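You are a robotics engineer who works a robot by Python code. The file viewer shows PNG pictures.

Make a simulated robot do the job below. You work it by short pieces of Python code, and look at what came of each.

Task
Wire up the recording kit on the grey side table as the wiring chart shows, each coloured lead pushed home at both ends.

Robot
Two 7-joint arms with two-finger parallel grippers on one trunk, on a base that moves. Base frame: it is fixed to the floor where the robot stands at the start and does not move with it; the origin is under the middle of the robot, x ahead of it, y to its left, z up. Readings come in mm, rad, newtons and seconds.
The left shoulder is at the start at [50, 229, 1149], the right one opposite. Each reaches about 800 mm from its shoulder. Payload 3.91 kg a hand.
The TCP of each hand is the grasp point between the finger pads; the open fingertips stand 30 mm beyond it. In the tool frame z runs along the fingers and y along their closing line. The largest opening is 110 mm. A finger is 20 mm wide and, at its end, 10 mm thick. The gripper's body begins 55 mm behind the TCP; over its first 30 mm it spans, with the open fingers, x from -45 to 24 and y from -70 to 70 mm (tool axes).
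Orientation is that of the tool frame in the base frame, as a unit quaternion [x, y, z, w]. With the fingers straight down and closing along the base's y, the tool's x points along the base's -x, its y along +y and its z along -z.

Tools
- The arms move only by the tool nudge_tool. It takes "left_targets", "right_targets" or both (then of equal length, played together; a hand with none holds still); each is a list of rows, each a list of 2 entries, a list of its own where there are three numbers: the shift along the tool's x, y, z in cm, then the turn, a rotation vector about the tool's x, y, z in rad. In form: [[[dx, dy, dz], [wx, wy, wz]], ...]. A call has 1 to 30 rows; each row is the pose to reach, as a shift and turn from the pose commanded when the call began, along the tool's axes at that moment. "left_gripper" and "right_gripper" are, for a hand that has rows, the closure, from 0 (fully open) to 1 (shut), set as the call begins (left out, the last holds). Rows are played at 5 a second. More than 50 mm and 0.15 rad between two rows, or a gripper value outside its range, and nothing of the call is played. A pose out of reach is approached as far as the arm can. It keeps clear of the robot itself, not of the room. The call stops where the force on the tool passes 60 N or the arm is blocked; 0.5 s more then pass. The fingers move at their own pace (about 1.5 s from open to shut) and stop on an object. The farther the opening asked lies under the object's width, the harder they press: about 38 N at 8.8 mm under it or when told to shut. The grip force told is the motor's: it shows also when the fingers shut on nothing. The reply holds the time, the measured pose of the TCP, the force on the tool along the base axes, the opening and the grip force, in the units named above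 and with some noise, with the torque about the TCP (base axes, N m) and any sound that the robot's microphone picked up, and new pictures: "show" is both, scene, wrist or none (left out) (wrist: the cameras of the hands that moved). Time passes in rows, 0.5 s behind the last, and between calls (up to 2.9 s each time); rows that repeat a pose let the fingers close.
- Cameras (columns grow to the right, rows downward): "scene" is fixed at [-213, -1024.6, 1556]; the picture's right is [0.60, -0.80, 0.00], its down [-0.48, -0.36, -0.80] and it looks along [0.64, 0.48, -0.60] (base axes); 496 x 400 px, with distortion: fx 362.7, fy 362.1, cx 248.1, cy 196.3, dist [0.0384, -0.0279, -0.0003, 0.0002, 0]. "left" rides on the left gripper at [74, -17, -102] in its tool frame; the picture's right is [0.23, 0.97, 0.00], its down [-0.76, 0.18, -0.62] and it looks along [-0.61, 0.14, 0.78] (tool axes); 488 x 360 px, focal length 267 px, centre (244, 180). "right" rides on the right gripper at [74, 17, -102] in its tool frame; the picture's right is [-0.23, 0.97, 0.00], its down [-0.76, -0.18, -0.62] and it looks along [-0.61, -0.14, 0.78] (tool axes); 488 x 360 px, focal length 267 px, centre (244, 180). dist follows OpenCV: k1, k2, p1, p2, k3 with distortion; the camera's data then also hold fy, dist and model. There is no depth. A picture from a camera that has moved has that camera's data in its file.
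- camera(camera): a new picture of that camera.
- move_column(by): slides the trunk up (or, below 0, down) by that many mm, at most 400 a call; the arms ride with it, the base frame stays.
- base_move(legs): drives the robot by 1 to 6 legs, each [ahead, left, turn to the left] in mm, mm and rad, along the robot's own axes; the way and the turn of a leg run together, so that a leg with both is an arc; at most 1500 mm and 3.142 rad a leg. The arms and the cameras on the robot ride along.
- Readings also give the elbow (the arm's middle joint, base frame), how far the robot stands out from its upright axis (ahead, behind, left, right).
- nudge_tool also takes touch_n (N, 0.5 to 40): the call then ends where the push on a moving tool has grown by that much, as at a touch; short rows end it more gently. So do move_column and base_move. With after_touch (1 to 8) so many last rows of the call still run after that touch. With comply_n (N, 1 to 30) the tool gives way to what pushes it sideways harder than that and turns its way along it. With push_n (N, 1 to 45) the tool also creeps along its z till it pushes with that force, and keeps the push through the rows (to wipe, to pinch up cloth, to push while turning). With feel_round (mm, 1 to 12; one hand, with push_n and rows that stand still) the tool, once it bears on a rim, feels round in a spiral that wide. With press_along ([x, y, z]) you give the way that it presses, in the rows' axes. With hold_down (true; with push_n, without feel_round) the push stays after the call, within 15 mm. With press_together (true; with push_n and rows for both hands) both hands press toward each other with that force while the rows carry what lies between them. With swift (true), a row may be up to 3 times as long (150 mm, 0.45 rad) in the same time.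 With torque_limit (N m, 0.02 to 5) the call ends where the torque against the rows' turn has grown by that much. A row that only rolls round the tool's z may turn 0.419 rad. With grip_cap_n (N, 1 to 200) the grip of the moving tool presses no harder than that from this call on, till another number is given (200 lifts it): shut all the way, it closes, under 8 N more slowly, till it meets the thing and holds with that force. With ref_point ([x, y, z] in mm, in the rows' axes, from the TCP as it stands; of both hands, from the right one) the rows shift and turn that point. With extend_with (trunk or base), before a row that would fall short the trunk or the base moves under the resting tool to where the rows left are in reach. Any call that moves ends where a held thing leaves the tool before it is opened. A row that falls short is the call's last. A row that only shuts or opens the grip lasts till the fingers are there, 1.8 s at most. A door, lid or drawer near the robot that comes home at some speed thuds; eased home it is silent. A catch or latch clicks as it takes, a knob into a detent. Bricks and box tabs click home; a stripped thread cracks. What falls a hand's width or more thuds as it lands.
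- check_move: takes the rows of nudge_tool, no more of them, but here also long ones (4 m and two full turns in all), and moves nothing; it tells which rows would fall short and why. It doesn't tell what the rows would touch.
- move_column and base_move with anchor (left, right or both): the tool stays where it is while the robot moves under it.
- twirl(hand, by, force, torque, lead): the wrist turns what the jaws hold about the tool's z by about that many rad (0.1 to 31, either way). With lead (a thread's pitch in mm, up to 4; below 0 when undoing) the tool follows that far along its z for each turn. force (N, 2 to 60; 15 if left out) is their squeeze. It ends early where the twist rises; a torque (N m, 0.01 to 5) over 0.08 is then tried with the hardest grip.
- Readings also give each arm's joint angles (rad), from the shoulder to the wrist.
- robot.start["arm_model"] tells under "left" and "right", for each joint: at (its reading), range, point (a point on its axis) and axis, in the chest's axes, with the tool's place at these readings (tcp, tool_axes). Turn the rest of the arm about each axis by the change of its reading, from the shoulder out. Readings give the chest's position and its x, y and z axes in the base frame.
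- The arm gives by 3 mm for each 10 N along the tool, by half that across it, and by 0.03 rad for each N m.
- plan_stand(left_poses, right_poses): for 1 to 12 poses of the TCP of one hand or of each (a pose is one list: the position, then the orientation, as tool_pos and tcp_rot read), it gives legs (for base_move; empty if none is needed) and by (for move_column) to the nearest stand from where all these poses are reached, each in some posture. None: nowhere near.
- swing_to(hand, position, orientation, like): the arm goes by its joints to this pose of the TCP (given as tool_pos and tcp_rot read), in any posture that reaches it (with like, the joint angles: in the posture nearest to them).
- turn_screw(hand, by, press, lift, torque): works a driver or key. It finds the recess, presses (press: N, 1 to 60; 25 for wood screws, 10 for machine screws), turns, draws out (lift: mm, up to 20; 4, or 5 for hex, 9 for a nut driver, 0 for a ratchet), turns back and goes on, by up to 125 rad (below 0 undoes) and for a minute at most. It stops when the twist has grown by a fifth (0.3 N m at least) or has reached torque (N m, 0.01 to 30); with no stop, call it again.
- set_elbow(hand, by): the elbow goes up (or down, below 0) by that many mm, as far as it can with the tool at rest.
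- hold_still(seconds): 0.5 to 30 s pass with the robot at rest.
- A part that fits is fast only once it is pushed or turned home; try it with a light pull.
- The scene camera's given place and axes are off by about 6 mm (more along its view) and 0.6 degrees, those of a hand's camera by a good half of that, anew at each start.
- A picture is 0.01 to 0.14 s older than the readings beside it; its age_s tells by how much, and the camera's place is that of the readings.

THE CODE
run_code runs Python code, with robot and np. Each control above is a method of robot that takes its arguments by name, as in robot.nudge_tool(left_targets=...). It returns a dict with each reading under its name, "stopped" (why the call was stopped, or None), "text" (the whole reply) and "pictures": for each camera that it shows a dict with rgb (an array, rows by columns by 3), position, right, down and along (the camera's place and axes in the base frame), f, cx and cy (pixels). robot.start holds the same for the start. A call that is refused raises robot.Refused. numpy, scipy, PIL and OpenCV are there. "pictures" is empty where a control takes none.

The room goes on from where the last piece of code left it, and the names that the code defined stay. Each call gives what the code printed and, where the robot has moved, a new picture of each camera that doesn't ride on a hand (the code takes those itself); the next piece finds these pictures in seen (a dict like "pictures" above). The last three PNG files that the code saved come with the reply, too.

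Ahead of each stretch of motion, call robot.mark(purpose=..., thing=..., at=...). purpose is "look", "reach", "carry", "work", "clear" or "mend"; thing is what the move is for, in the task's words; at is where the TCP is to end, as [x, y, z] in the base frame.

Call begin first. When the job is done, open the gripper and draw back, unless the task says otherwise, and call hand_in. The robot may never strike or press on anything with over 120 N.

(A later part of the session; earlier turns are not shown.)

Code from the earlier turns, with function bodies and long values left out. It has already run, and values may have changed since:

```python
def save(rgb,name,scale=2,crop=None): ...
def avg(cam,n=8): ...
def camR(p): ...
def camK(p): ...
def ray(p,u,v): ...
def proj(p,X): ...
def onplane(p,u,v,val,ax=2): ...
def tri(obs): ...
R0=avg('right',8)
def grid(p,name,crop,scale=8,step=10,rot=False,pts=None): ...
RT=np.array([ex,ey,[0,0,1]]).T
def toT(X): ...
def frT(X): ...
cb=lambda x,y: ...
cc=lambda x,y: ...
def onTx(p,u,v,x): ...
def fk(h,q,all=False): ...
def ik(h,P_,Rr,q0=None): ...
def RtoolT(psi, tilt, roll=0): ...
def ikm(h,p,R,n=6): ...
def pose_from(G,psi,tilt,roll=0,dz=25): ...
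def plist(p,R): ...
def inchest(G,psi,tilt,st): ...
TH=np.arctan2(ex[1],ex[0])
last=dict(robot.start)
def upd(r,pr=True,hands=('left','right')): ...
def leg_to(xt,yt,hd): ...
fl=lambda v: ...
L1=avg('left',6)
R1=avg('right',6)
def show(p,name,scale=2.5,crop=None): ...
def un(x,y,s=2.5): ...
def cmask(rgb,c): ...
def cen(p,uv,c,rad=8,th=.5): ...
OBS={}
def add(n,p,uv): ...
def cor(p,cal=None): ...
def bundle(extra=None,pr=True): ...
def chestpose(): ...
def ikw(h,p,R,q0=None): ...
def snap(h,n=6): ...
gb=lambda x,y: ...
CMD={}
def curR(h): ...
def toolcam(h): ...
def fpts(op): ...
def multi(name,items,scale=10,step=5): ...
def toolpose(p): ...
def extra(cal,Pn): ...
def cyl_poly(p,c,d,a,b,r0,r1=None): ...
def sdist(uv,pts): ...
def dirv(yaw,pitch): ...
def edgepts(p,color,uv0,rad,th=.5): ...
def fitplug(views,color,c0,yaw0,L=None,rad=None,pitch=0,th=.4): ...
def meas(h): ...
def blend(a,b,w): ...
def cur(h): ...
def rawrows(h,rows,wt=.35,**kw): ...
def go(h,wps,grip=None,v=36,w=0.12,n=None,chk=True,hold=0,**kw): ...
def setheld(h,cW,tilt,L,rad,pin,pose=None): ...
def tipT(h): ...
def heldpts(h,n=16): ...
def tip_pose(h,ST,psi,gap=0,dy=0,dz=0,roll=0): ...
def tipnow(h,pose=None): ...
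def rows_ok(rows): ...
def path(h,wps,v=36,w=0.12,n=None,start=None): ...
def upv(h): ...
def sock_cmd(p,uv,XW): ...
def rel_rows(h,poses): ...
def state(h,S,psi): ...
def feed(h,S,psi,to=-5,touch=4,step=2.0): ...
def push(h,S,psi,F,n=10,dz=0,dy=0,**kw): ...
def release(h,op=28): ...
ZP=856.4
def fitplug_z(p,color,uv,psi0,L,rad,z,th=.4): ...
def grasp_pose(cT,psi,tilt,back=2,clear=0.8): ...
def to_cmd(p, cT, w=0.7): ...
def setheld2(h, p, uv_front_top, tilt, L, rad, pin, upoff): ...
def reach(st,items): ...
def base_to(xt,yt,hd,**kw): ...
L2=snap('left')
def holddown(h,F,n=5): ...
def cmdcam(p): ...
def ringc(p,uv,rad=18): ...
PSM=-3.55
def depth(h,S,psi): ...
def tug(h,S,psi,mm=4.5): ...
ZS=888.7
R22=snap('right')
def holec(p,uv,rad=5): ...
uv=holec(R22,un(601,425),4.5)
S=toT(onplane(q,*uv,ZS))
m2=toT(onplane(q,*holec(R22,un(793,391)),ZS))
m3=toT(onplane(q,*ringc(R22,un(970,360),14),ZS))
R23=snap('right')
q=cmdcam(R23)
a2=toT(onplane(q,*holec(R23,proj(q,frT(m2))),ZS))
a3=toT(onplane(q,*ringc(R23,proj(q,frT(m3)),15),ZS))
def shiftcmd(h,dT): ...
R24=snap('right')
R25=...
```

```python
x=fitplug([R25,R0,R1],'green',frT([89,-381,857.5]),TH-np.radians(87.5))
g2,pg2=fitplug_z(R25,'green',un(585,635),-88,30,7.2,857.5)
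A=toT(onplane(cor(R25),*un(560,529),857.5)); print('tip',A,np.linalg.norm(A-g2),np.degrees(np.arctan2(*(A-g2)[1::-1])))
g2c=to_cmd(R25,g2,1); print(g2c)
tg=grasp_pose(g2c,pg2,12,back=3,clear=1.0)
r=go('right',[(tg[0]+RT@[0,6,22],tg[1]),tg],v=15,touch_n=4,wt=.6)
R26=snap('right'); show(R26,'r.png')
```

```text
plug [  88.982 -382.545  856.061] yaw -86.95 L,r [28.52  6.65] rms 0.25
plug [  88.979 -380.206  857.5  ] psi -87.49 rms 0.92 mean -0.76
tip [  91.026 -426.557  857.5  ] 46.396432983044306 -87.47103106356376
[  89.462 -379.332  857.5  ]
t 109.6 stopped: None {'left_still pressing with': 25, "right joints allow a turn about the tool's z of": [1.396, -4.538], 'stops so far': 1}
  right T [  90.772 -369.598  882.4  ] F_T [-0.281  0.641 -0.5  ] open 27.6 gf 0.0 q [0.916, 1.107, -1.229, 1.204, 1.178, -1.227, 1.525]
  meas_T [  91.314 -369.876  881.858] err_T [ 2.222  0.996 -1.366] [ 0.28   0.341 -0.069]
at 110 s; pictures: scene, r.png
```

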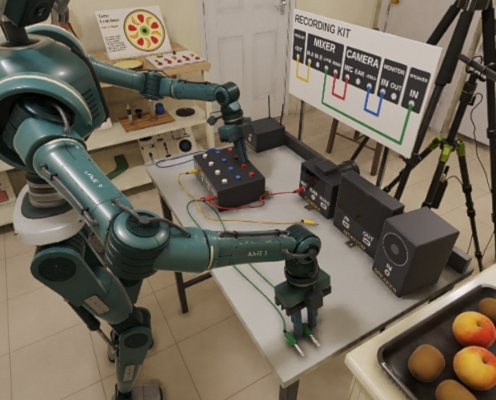

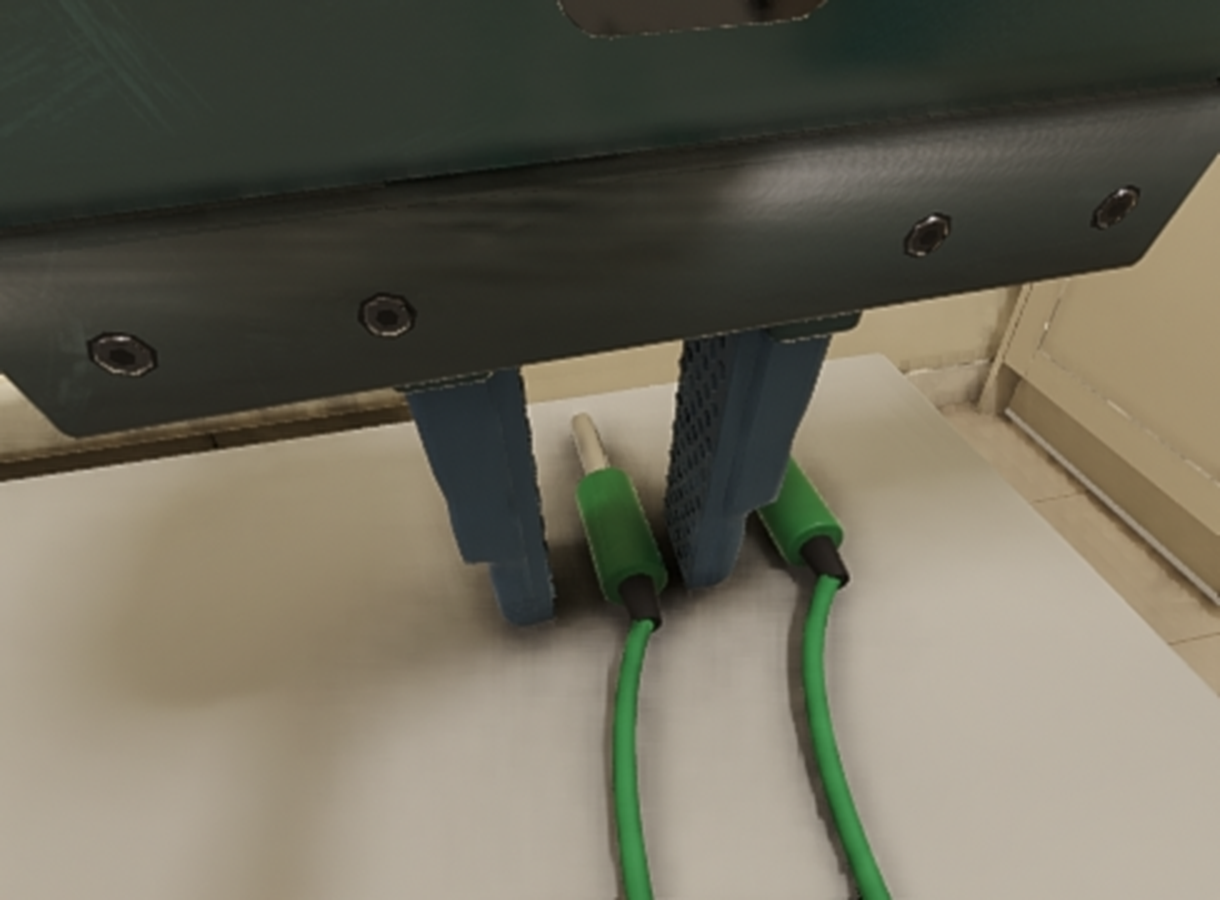

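```python
z1=meas('right')[0][2]
r=rawrows('right',[[[0,-0.15,0],[0,0,0]]],right_gripper=1.0); z2=meas('right')[0][2]; print(z1,z2,CMD['right'][0][2])
R27=snap('right')
setheld2('right',R27,173,12,28.5,6.8,30,-((z1+z2)/2-856.0))
grid(R27,'a.png',(200,95,290,210),10,5,pts=heldpts('right'))
p,R=CMD['right']
w1=[(p+[0,0,40],R),pose_from((170,-290,1010),-75,18,dz=28),pose_from((265,-140,1140),-50,28,dz=28),pose_from((300,-15,1180),-35,30,dz=28)]
go('right',w1,v=34,chk='only')
```

```text
t 110.3 stopped: None {'left_still pressing with': 25, "right joints allow a turn about the tool's z of": [1.396, -4.538], 'stops so far': 1}
  right T [  90.17  -368.224  882.1  ] F_T [-0.029  0.315  0.4  ] open 12.7 gf 37.7 q [0.913, 1.114, -1.229, 1.218, 1.176, -1.225, 1.534]
  meas_T [  90.483 -368.97   882.459] err_T [1.557 1.369 0.05 ] [ 0.038  0.004 -0.048]
881.8577468796153 882.4591715543941 882.4267066537536
[-7.689  0.    28.377]
CHECK (no move): every row is in reach
at 110 s; pictures: scene, a.png
```

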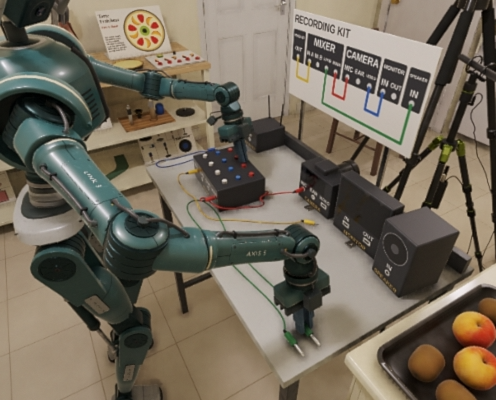

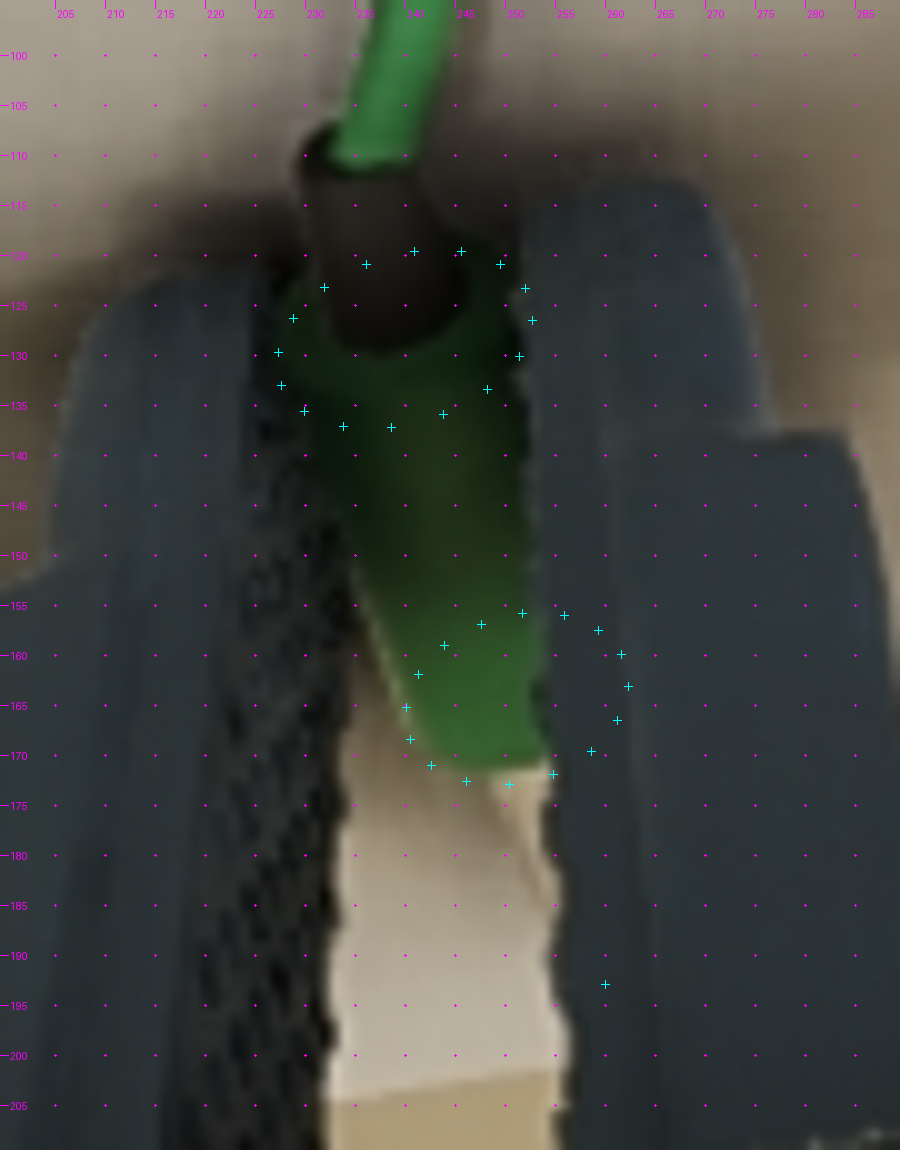

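```python
setheld2('right',R27,171.5,12,28.5,7,30,-(882.2-856.2))
S3=np.array([105.3,161.8,ZS])
robot.mark(purpose='carry',thing='green lead plug to mixer SPKR',at=fl(tip_pose('right',S3,PSM,2)[0]))
r=go('right',w1,v=32,wt=.9)
def scn(name='s.png',crop=(150,140,330,300),sc=6):
    s=avg('scene',6); s['cam']='scene'; grid(s,name,crop,sc,50); return s
S2=scn(crop=(150,100,340,370),sc=4); L6=snap('left'); show(L6,'l.png',2)
```

```text
[-5.947  0.    27.845]
t 115.3 stopped: None {'left_still pressing with': 25, "right joints allow a turn about the tool's z of": [1.92, -4.363], 'stops so far': 1}
  right T [ 288.919   -7.534 1202.8  ] F_T [ 0.355 -0.063  0.5  ] open 12.7 gf 38.5 q [1.588, 0.375, -1.248, 1.347, 0.983, -1.784, 1.285]
  meas_T [ 289.709   -7.732 1202.813] err_T [ 1.178 -0.762 -1.436] [-0.062 -0.03  -0.251]
at 115 s; pictures: scene, s.png, l.png
```

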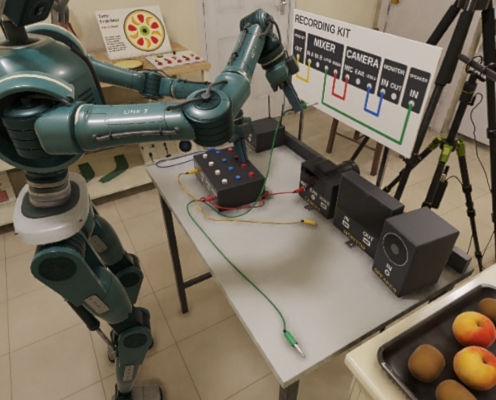

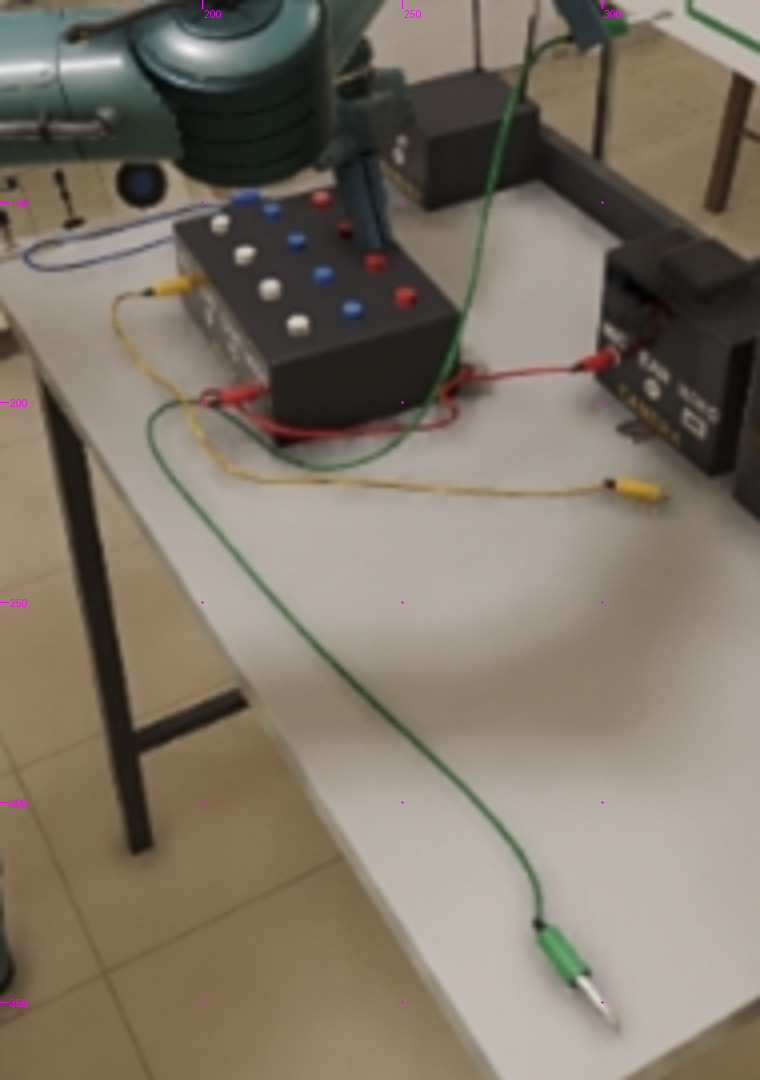

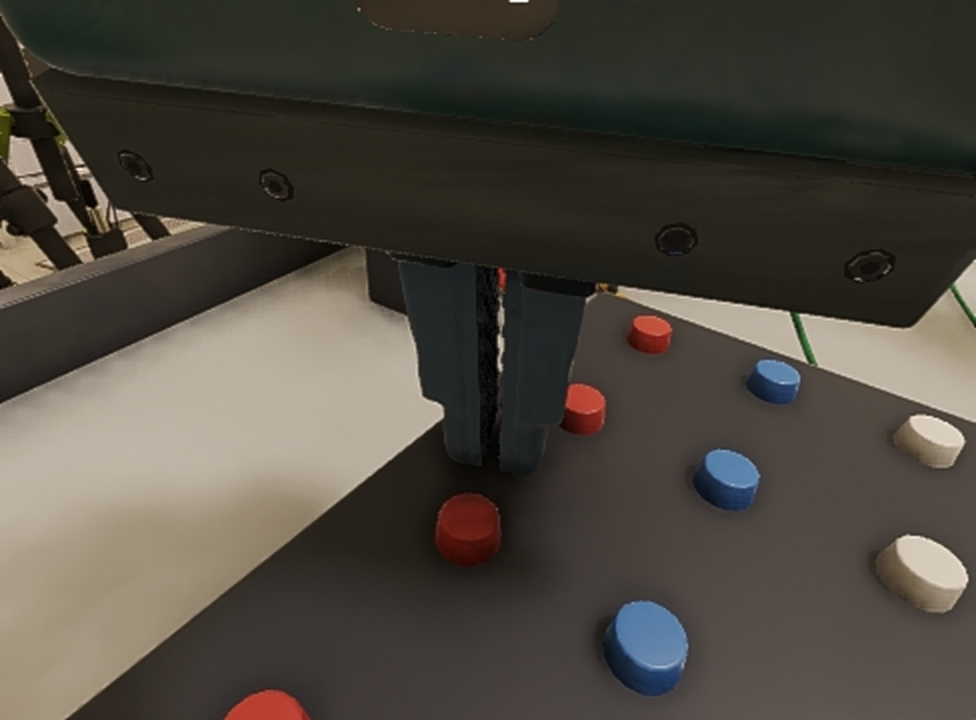

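```python
w2=[pose_from((285,10,1085),-28,24,dz=28),pose_from((195,20,1010),-20,18,dz=28),pose_from((75,40,968),-10,16,dz=28),pose_from((28,105,940),PSM,15,dz=28),tip_pose('right',S3,PSM,16,10,0)]
r=go('right',w2,v=28,wt=.9)
R28=snap('right'); show(R28,'r.png'); S2=scn()
```

```text
t 120.6 stopped: None {'left_still pressing with': 25, "right joints allow a turn about the tool's z of": [2.269, -5.236], 'stops so far': 1}
  right T [ 35.583 177.443 915.3  ] F_T [ 0.258 -1.088 -1.3  ] open 12.7 gf 38.3 q [0.988, 0.312, -1.569, 1.997, 0.782, -1.634, 1.557]
  meas_T [ 35.492 176.794 914.854] err_T [1.292 0.564 0.154] [-0.038 -0.03   0.263]
at 121 s; pictures: scene, r.png, s.png
```

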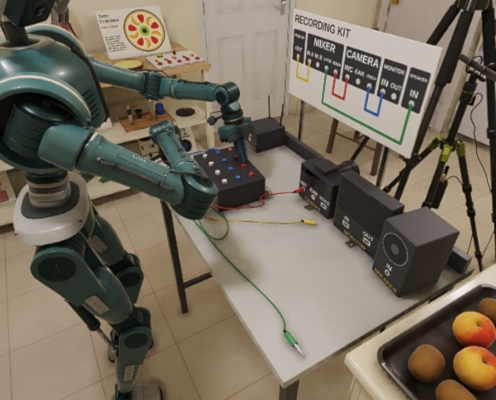

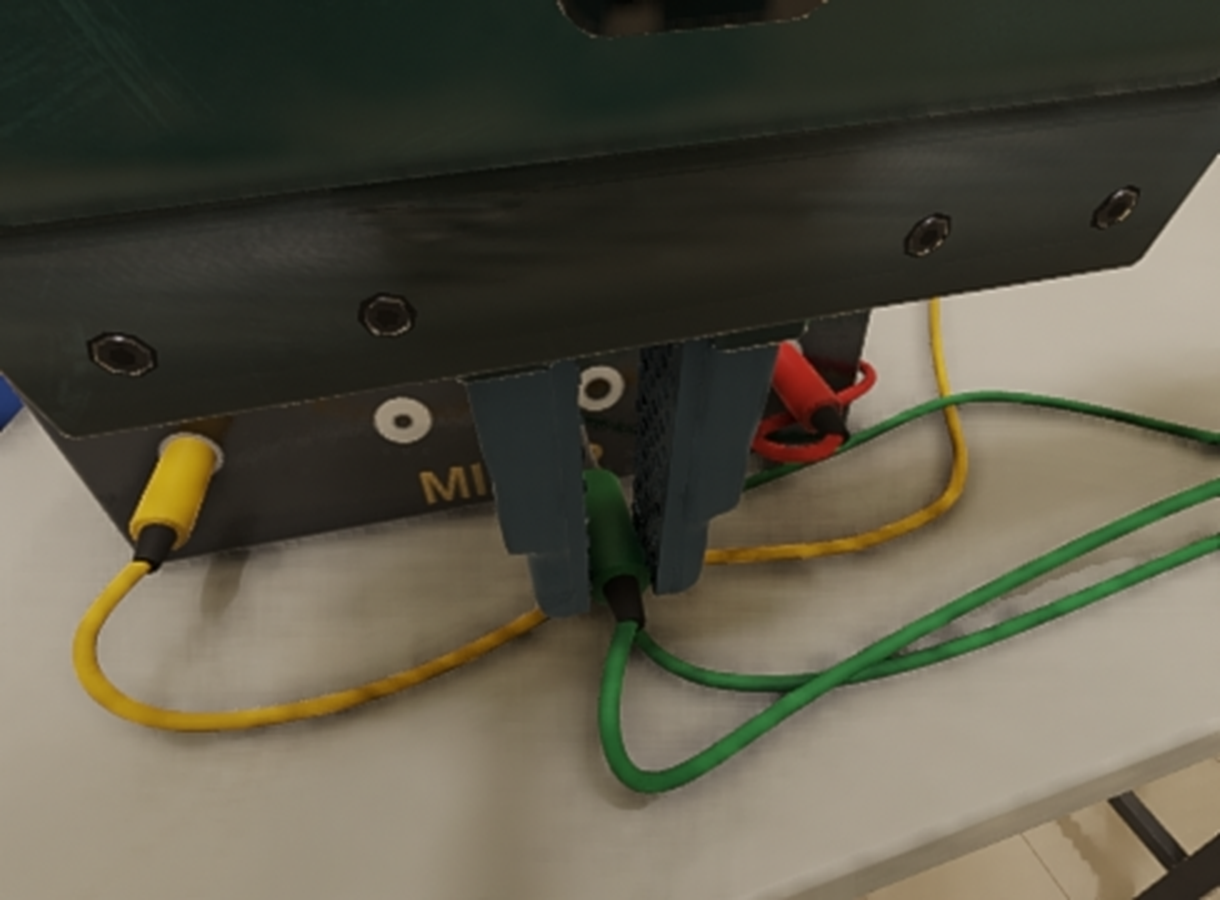

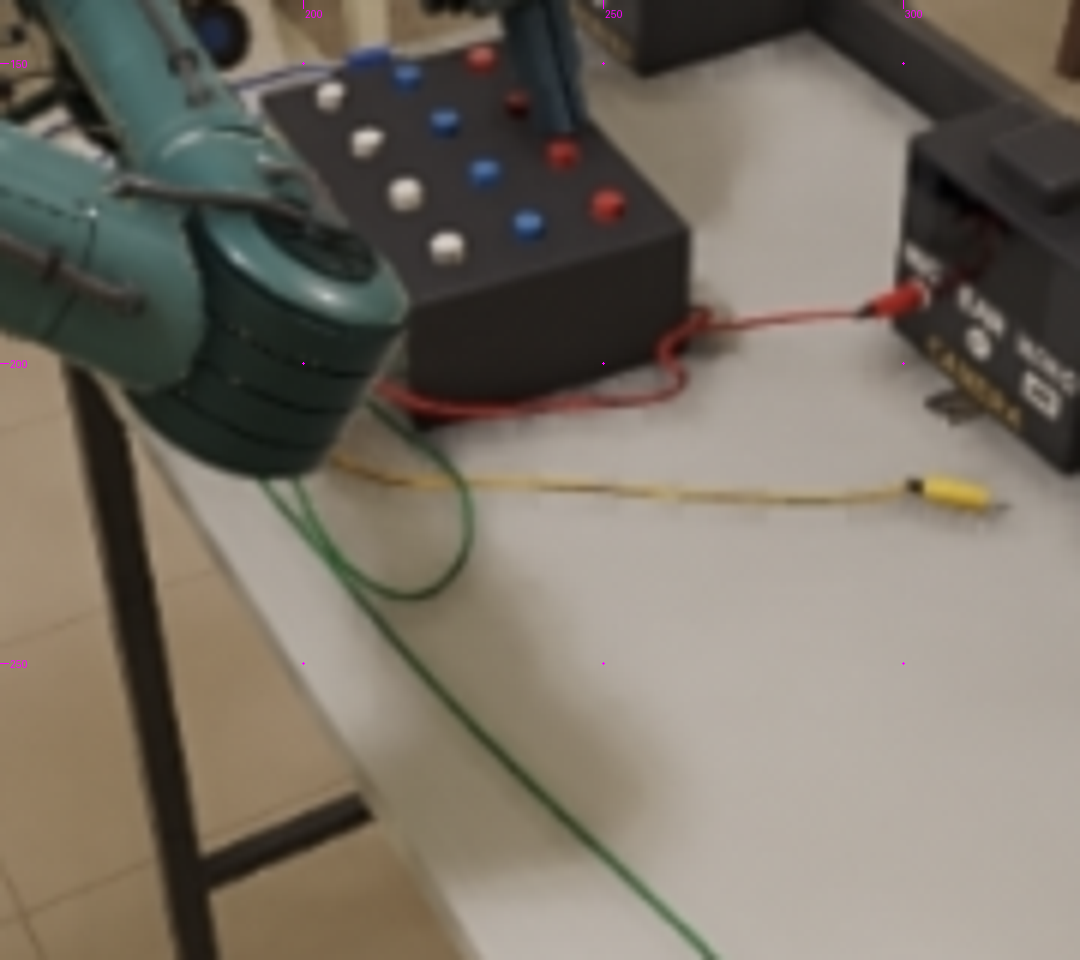

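```python
q=cmdcam(R28); uv=holec(R28,un(599,387),6); S=toT(onplane(q,*uv,ZS)); m2=toT(onplane(q,*ringc(R28,un(402,420)),ZS)); print(uv,S,m2,np.degrees(np.arctan2((S-m2)[0],-(S-m2)[1])))
robot.mark(purpose='work',thing='push green plug home in mixer SPKR',at=fl(tip_pose('right',S,PSM,-30)[0]))
r=feed('right',S,PSM,3)
R29=snap('right'); q=cmdcam(R29)
a2=toT(onplane(q,*ringc(R29,proj(q,frT(m2))),ZS)); print(a2-m2)
grid(R29,'a.png',(215,140,350,215),9,5,pts=np.r_[heldpts('right'),[proj(q,frT(S))]])
```

```text
(np.float64(248.3077586523546), np.float64(203.83695725882328)) [102.881 162.235 888.7  ] [107.17  217.354 888.7  ] -4.448958493157102
t 122.0 stopped: None {'left_still pressing with': 25, "right joints allow a turn about the tool's z of": [2.269, -5.236], 'stops so far': 1}
  right T [ 43.663 165.48  913.6  ] F_T [-0.538 -0.017 -0.2  ] open 12.7 gf 37.1 q [0.993, 0.346, -1.559, 1.993, 0.789, -1.618, 1.532]
  meas_T [ 43.427 165.537 914.397] err_T [-0.71  -0.342 -0.303] [-0.166 -0.179 -0.217]
  tip rel socket [-3.602 -0.667 -0.118] F [-0.536 -0.051 -0.2  ] M [-0.027  0.009  0.01 ]
[0.292 1.106 0.   ]
at 122 s; pictures: scene, a.png
```

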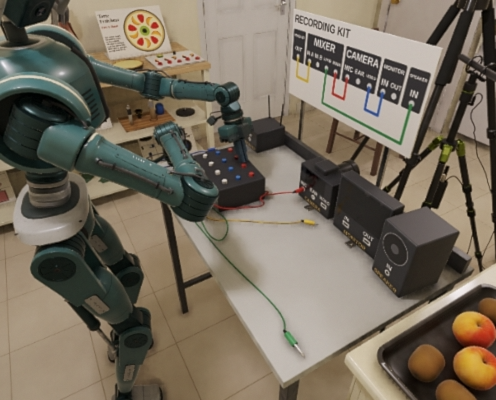

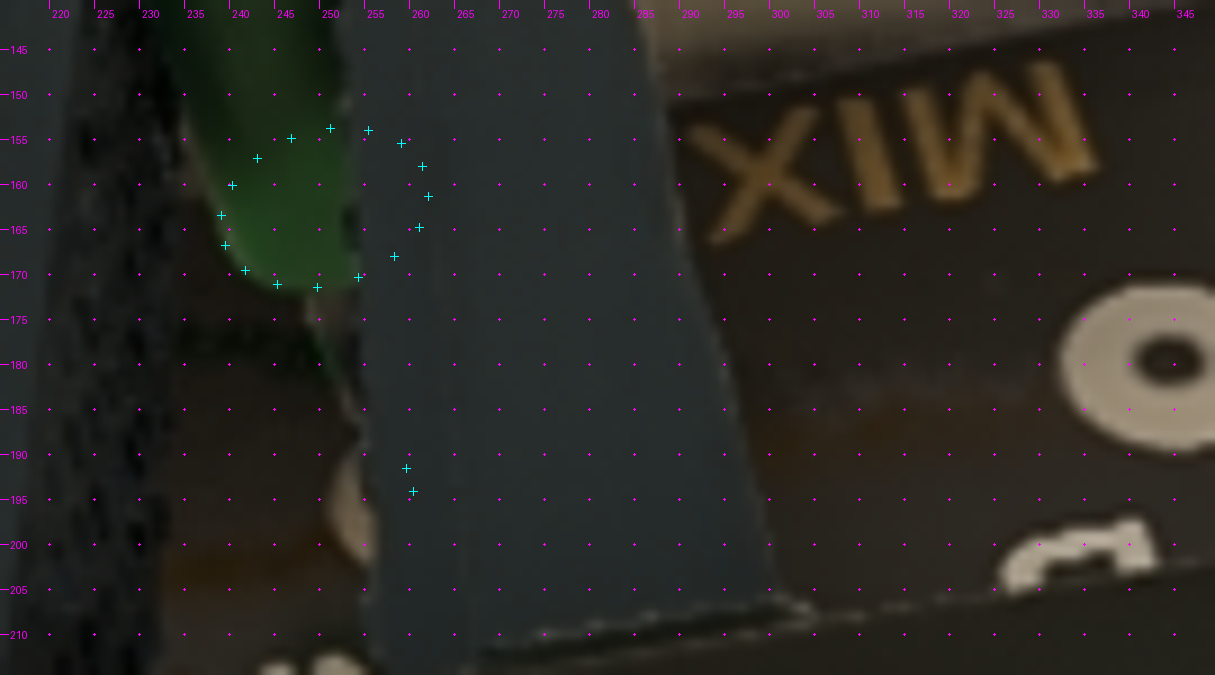

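```python
shiftcmd('right',[-0.3,-1.0,-0.6])
r=feed('right',S,PSM,-14,touch=6,step=2.5)
R30=snap('right'); grid(R30,'a.png',(200,95,380,215),7,10,pts=heldpts('right'))
```

```text
t 123.9 stopped: None {'left_still pressing with': 25, "right joints allow a turn about the tool's z of": [2.269, -5.061], 'stops so far': 1}
  right T [ 58.597 165.036 915.7  ] F_T [-3.617 -2.459 -2.3  ] open 12.7 gf 37.9 q [1.016, 0.333, -1.552, 1.937, 0.822, -1.593, 1.499]
  meas_T [ 59.421 165.621 915.431] err_T [-1.684  0.794  0.731] [-0.188  0.298 -0.341]
  tip rel socket [12.138  0.263  0.454] F [-3.458 -2.678 -2.3  ] M [-0.074  0.232 -0.11 ]
at 124 s; pictures: scene, a.png
```

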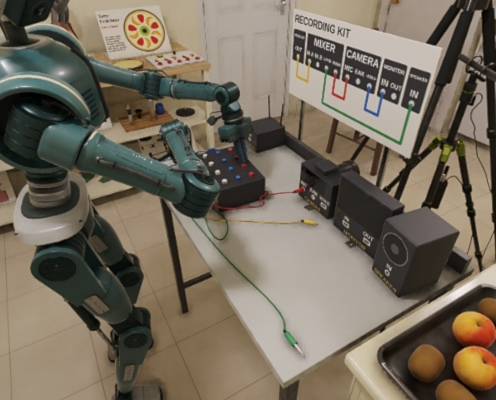

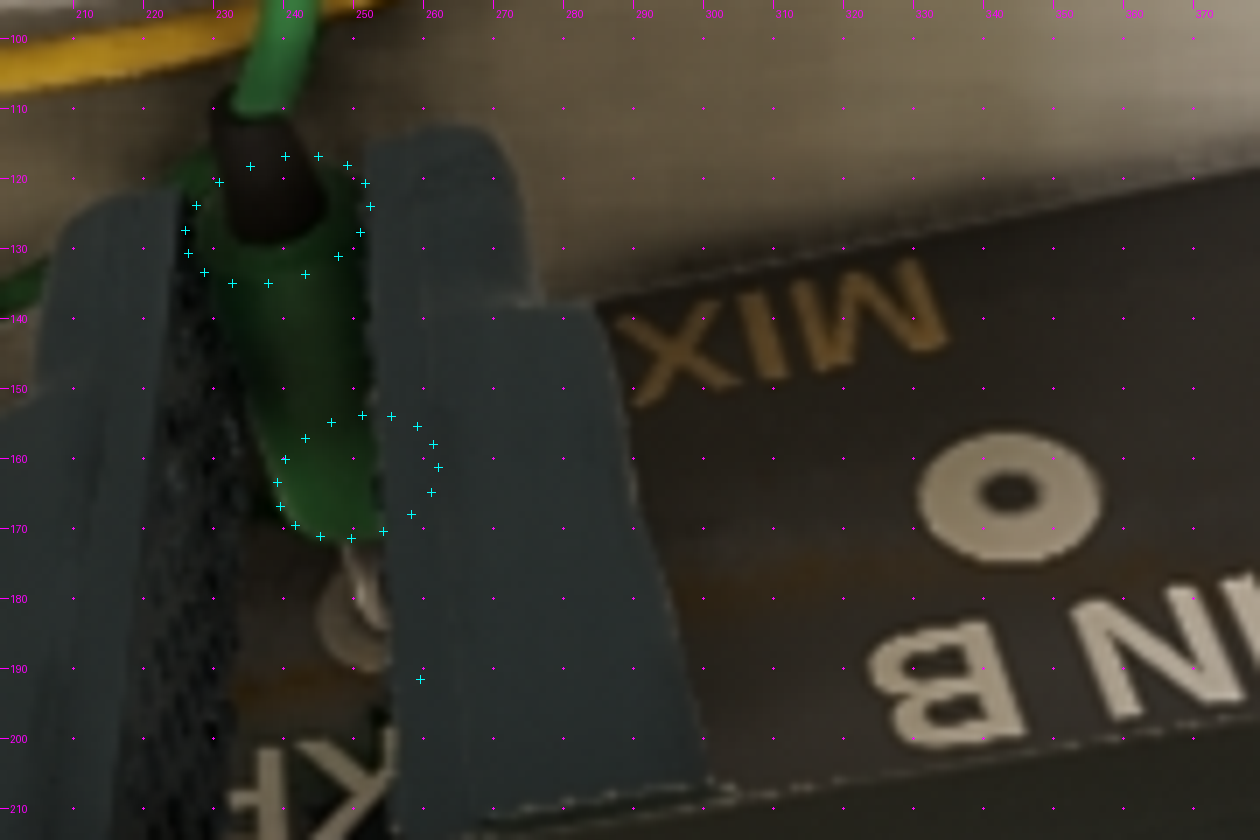

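```python
r=push('right',S,PSM,18,12,dz=-0.2,dy=-0.9)
R30=snap('right'); grid(R30,'a.png',(200,95,380,215),7,10,pts=heldpts('right')); print(np.array(last['left_force'])@RT,toT(last['left_tool_pos']))
```

```text
t 126.5 stopped: None {'left_mean force': [0.15, 3.96, 24.03], 'left_still pressing with': 25, 'right_mean force': [-9.45, 2.53, 0.44], "right joints allow a turn about the tool's z of": [2.269, -4.887], 'heard': 'snap', 'stops so far': 1}
  right T [ 76.954 165.001 915.2  ] F_T [-17.646  -1.837   2.6  ] open 12.7 gf 37.9 q [1.03, 0.323, -1.531, 1.871, 0.85, -1.573, 1.442]
  meas_T [ 76.433 164.351 915.814] err_T [15.384  0.423  1.314] [-0.311  0.742 -0.164]
  tip rel socket [28.996  0.151  0.414] F [-17.499  -2.926   2.6  ] M [-0.123  0.24  -0.12 ]
[-0.042  3.584 22.7  ] [239.124 187.585 966.5  ]
at 127 s; pictures: scene, a.png
```

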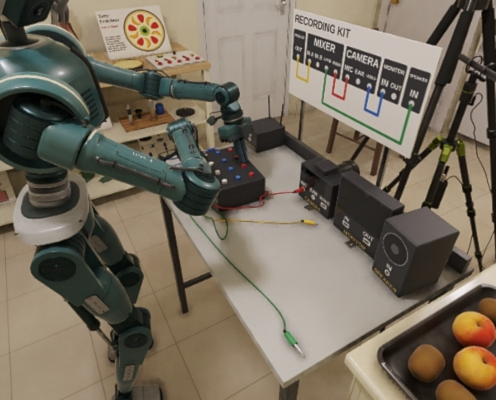

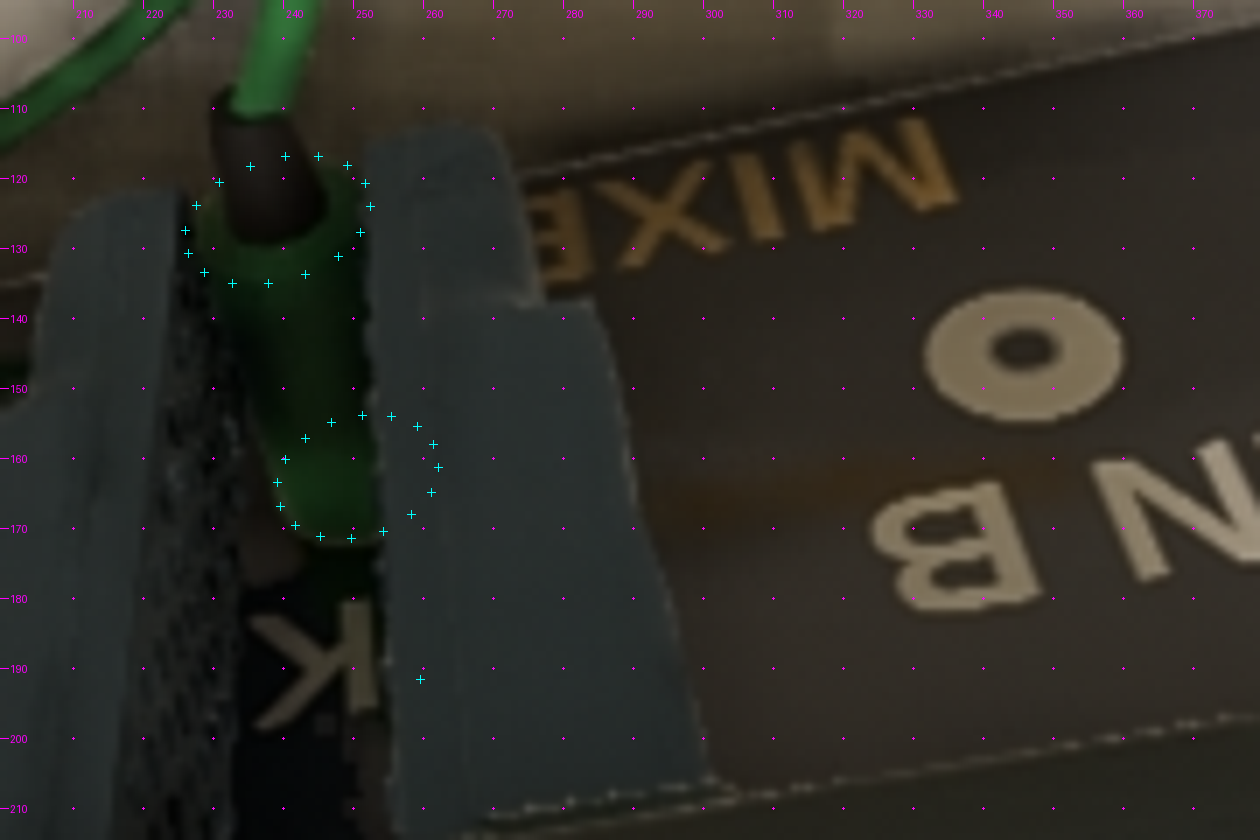

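```python
r=tug('right',S,PSM,11)
def go2(wl,wr,gl=None,gr=None,v=32,wt=.9,**kw):
    n=max(len(path('left',wl,v)),len(path('right',wr,v))); rl=path('left',wl,v,n=n); rr=path('right',wr,v,n=n)
    c=robot.check_move(left_targets=rl,right_targets=rr)
    if 'every row is in reach' not in c['text'] or kw.pop('only',0): print('CHECK (no move):',c['text']); return c
    if gl is not None: kw['left_gripper']=1-gl/110
    if gr is not None: kw['right_gripper']=1-gr/110
    r=upd(robot.nudge_tool(left_targets=rl,right_targets=rr,**kw))
    for h,w in (('left',wl),('right',wr)):
        m=meas(h); print('  ',h,'err',(m[0]-w[-1][0])@RT); CMD[h]=m if r['stopped'] else blend(w[-1],m,wt)
    return r
y1,py1=fitplug_z(S2,'yellow',(309,221.5),-45,28.3,6,ZP)
if depth('right',S,PSM)>27:
    robot.mark(purpose='clear',thing='green plug in mixer SPKR',at=fl(CMD['right'][0]+[0,0,40]))
    release('right',27)
    robot.mark(purpose='reach',thing='other yellow plug',at=fl(grasp_pose(y1,py1,16)[0]))
    p,R=CMD['right']; d=dirv(np.radians(py1),0); pl,Rl=meas('left'); CMD['left']=(pl-[0,0,8],Rl)
    r=go2([(pl+[0,0,35],Rl),pose_from((262,335,1040),-24,24,dz=28)],[(p-R[:,2]*35,R),pose_from((140,30,975),-18,13,dz=28),pose_from(y1-18*d+[0,0,55],py1,16,dz=28)],gl=36,wt=1)
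    R31=snap('right'); show(R31,'r.png'); L7=snap('left'); show(L7,'l.png')
```

```text
t 127.2 stopped: None {'left_still pressing with': 25, "right joints allow a turn about the tool's z of": [2.269, -4.887], 'stops so far': 1}
  right T [ 77.699 163.799 915.4  ] F_T [ 2.931  1.284 -1.3  ] open 12.7 gf 38.1 q [1.023, 0.332, -1.534, 1.89, 0.826, -1.569, 1.454]
  meas_T [ 77.751 163.638 915.962] err_T [12.294 -1.426  0.009] [ 0.334 -0.959 -0.042]
  tip rel socket [30.785 -0.34   1.471] F [ 2.846  1.463 -1.3  ] M [0.044 0.068 0.09 ]
plug [ 308.6   -103.731  856.4  ] psi -54.38 rms 0.54 mean 0.43
t 127.8 stopped: None {'left_mean force': [-0.98, 5.0, 25.51], 'left_still pressing with': 25, 'right_mean force': [1.31, 0.01, -0.62], "right joints allow a turn about the tool's z of": [2.269, -4.887], 'stops so far': 1}
  right T [ 75.215 162.492 916.6  ] F_T [-0.813 -0.138  0.4  ] open 26.6 gf 0.1 q [1.023, 0.337, -1.531, 1.897, 0.833, -1.569, 1.452]
  meas_T [ 75.447 162.765 916.118] err_T [-2.304 -0.873  0.156] [0.132 0.309 0.041]
t 131.3 stopped: None {"left joints allow a turn about the tool's z of": [3.84, -2.793], "right joints allow a turn about the tool's z of": [2.269, -4.538], 'stops so far': 1}
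  left T [ 252.362  340.013 1059.2  ] F_T [-0.561 -0.464 -0.7  ] open 35.6 gf 0.1 q [1.002, 0.749, -0.916, 1.871, 0.981, -1.576, 0.621]
  right T [293.891 -79.925 938.5  ] F_T [ 0.504 -0.652  0.3  ] open 26.6 gf 0.0 q [1.182, 0.377, -1.271, 0.991, 0.915, -1.445, 1.401]
   left err [ 0.628 -0.998 -6.603]
   right err [0.889 2.272 0.083]
at 131 s; pictures: scene, r.png, l.png
```

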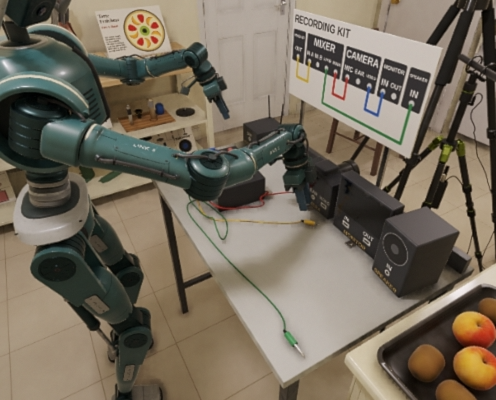

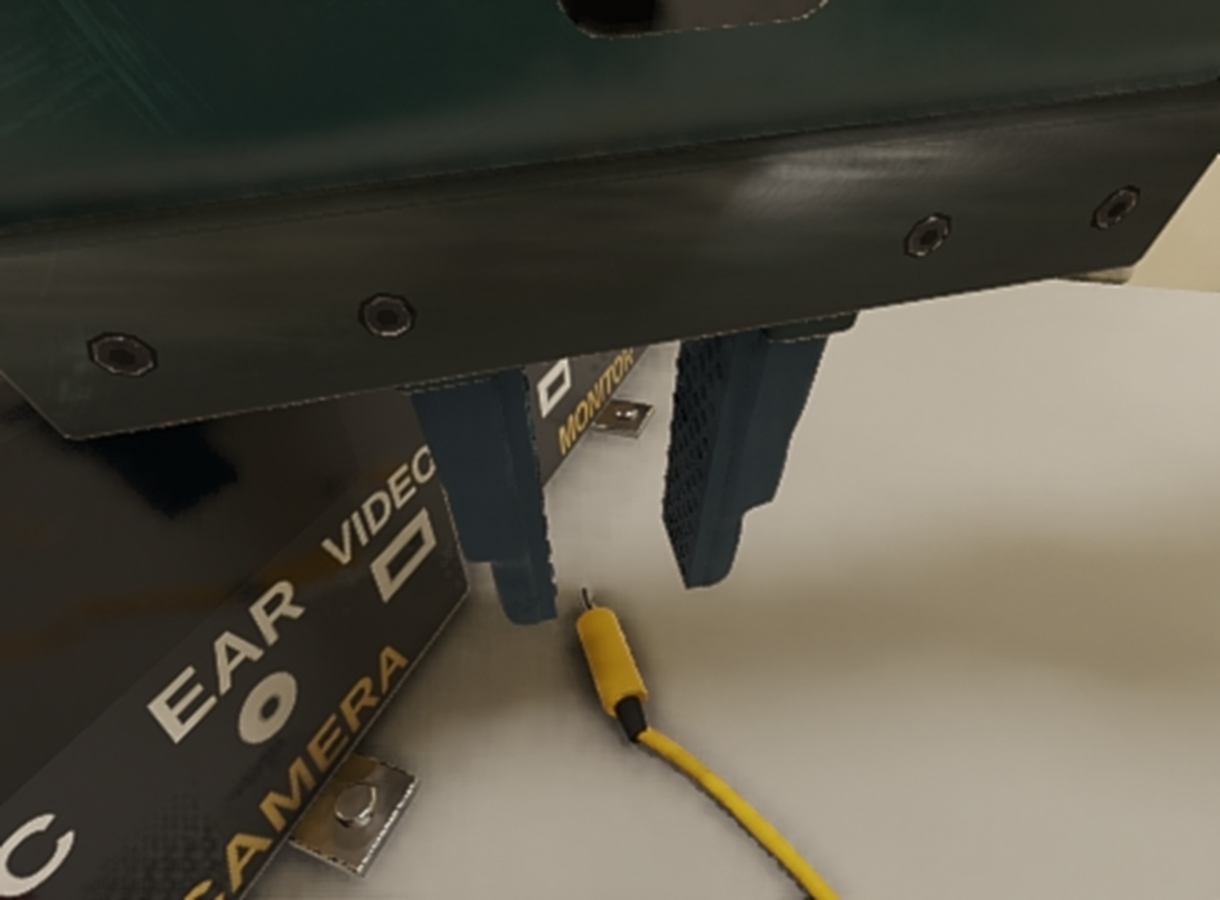

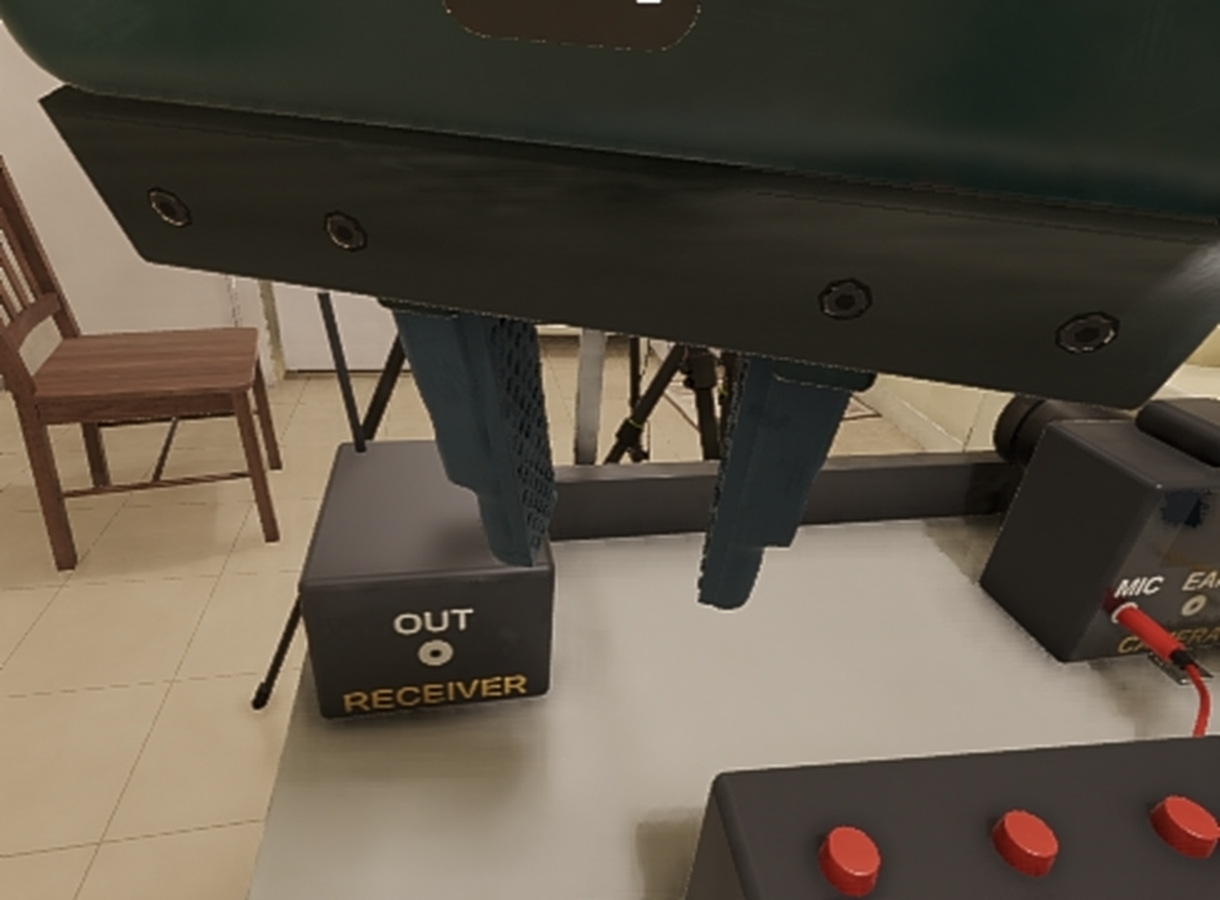

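```python
y1,py1=fitplug_z(R31,'yellow',un(610,658),-52,29.5,6.4,ZP)
for tl in (16,22,26):
    p,R=grasp_pose(y1,py1,tl,back=3); print(tl,[toT(p+R@np.array(c)).round(0) for c in [(-45,53,-55),(-45,53,-85),(24,53,-55)]])
q=cor(L7)
add('recv',L7,holec(L7,un(435,652),3.5)); print('recv',toT(tri([(cor(p),u,v) for p,u,v in OBS['recv']])[0]),toT(onplane(q,*OBS['recv'][-1][1:],888)))
for n,uv,z in [('FL',(325,719),851),('FR',(547,695),851),('rail1',(556,541),850.5),('rail2',(975,515),850.5),('topFL',(305,581),925),('topFR',(550,566),925),('topBL',(341,444),925),('topB',(434,440),925)]:
    print(n,toT(onplane(q,*un(*uv),z)))
multi('a.png',[(L2,(280,185,350,245),None),(L1,(130,165,220,225),None)],8,100)
```

```text
plug [ 309.119 -100.313  856.4  ] psi -49.71 rms 0.74 mean 0.47
16 [array([361., -79., 948.]), array([355., -73., 977.]), array([318., -29., 929.])]
22 [array([354., -72., 951.]), array([347., -63., 979.]), array([313., -23., 925.])]
26 [array([350., -66., 952.]), array([341., -56., 979.]), array([310., -19., 922.])]
recv [381.169 384.311 886.304] [378.567 382.662 888.   ]
FL [379.903 434.792 851.   ]
FR [380.313 329.385 851.   ]
rail1 [509.962 307.321 850.5  ]
rail2 [513.79  -28.339 850.5  ]
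topFL [391.181 436.414 925.   ]
topFR [390.862 329.524 925.   ]
topBL [517.3   438.531 925.   ]
topB [519.867 384.983 925.   ]
at 131 s; pictures: a.png
```

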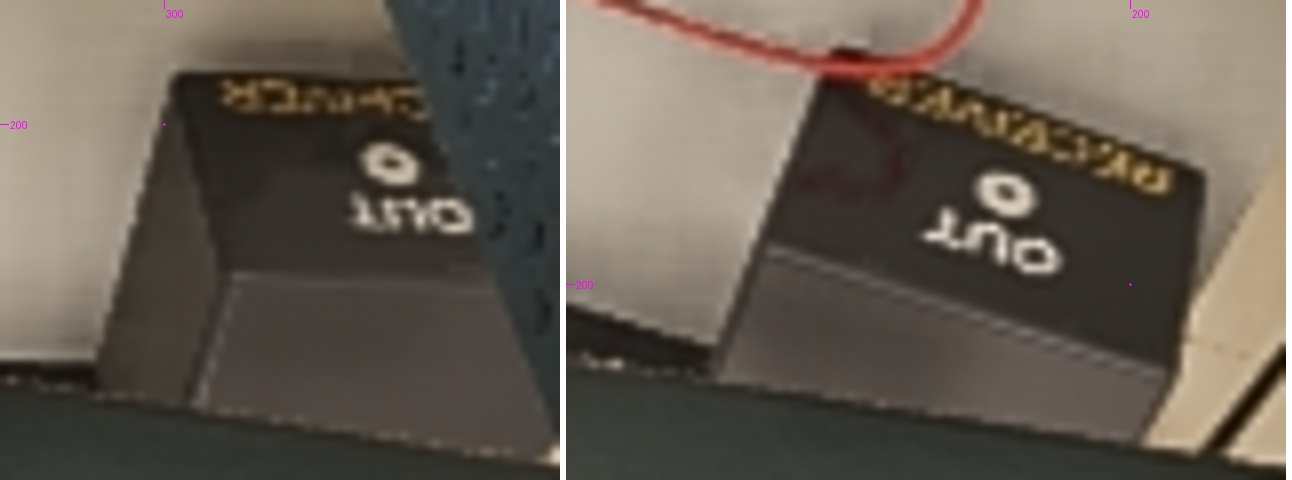

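```python
y1c=to_cmd(R31,y1,1); print(y1c)
tg=grasp_pose(y1c,py1+1,22,back=4,clear=0.6)
r=go('right',[tg],v=15,touch_n=4,wt=.6)
R32=snap('right'); show(R32,'r.png')
```

```text
[308.417 -99.676 856.4  ]
t 134.7 stopped: None {"right joints allow a turn about the tool's z of": [1.745, -4.538], 'stops so far': 1}
  right T [297.406 -89.193 883.4  ] F_T [-0.315 -0.029 -0.1  ] open 26.6 gf 0.0 q [1.096, 0.367, -1.33, 0.955, 0.78, -1.271, 1.372]
  meas_T [297.744 -90.034 883.412] err_T [-0.953 -1.427  0.45 ] [-0.486 -0.213  0.146]
at 135 s; pictures: scene, r.png
```

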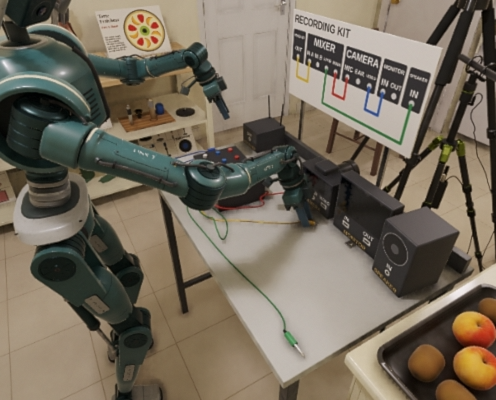

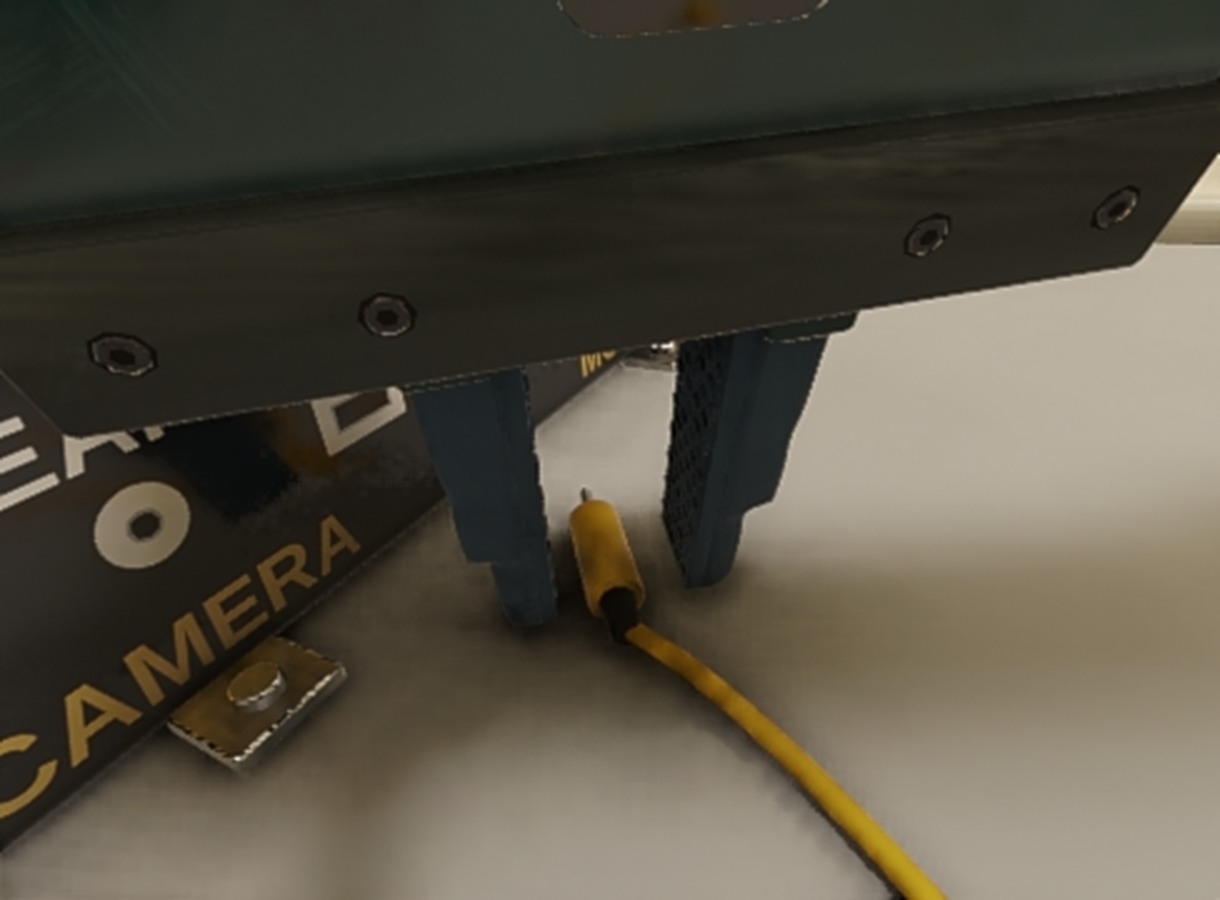

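```python
z1=meas('right')[0][2]
r=rawrows('right',[[[0.08,0.15,0],[0,0,0]]],right_gripper=1.0); z2=meas('right')[0][2]; print(z1,z2,CMD['right'][0][2])
R33=snap('right'); ZPK=(z1+z2+CMD['right'][0][2])/3
setheld2('right',R33,160,22,28.5,6.2,14,-(ZPK-855.2))
grid(R33,'a.png',(200,85,290,185),10,5,pts=heldpts('right'))
S3_=scn(); print(toT(onplane(cor(S3_),224,239,853)))
p,R=CMD['right']
w1=[(p+RT@[-8,-3,20],R),pose_from((205,-165,882),-45,22,dz=28),pose_from((80,-185,882),-35,22,dz=28),pose_from((-15,-115,885),-25,20,dz=28),pose_from((-22,70,895),-22,18,dz=28)]
go('right',w1,v=28,chk='only')
```

```text
t 135.3 stopped: None {"right joints allow a turn about the tool's z of": [1.745, -4.538], 'stops so far': 1}
  right T [297.091 -89.222 883.5  ] F_T [-0.355  0.063  0.4  ] open 10.6 gf 37.8 q [1.115, 0.367, -1.37, 0.955, 0.808, -1.262, 1.388]
  meas_T [297.461 -88.68  883.234] err_T [-1.3   -0.764  0.309] [-0.225 -0.058 -0.034]
883.4116222124867 883.2342604867742 883.0335502126034
[-2.42   0.    31.205]
[ 61.169 -41.499 853.   ]
CHECK (no move): every row is in reach
at 135 s; pictures: scene, a.png, s.png
```

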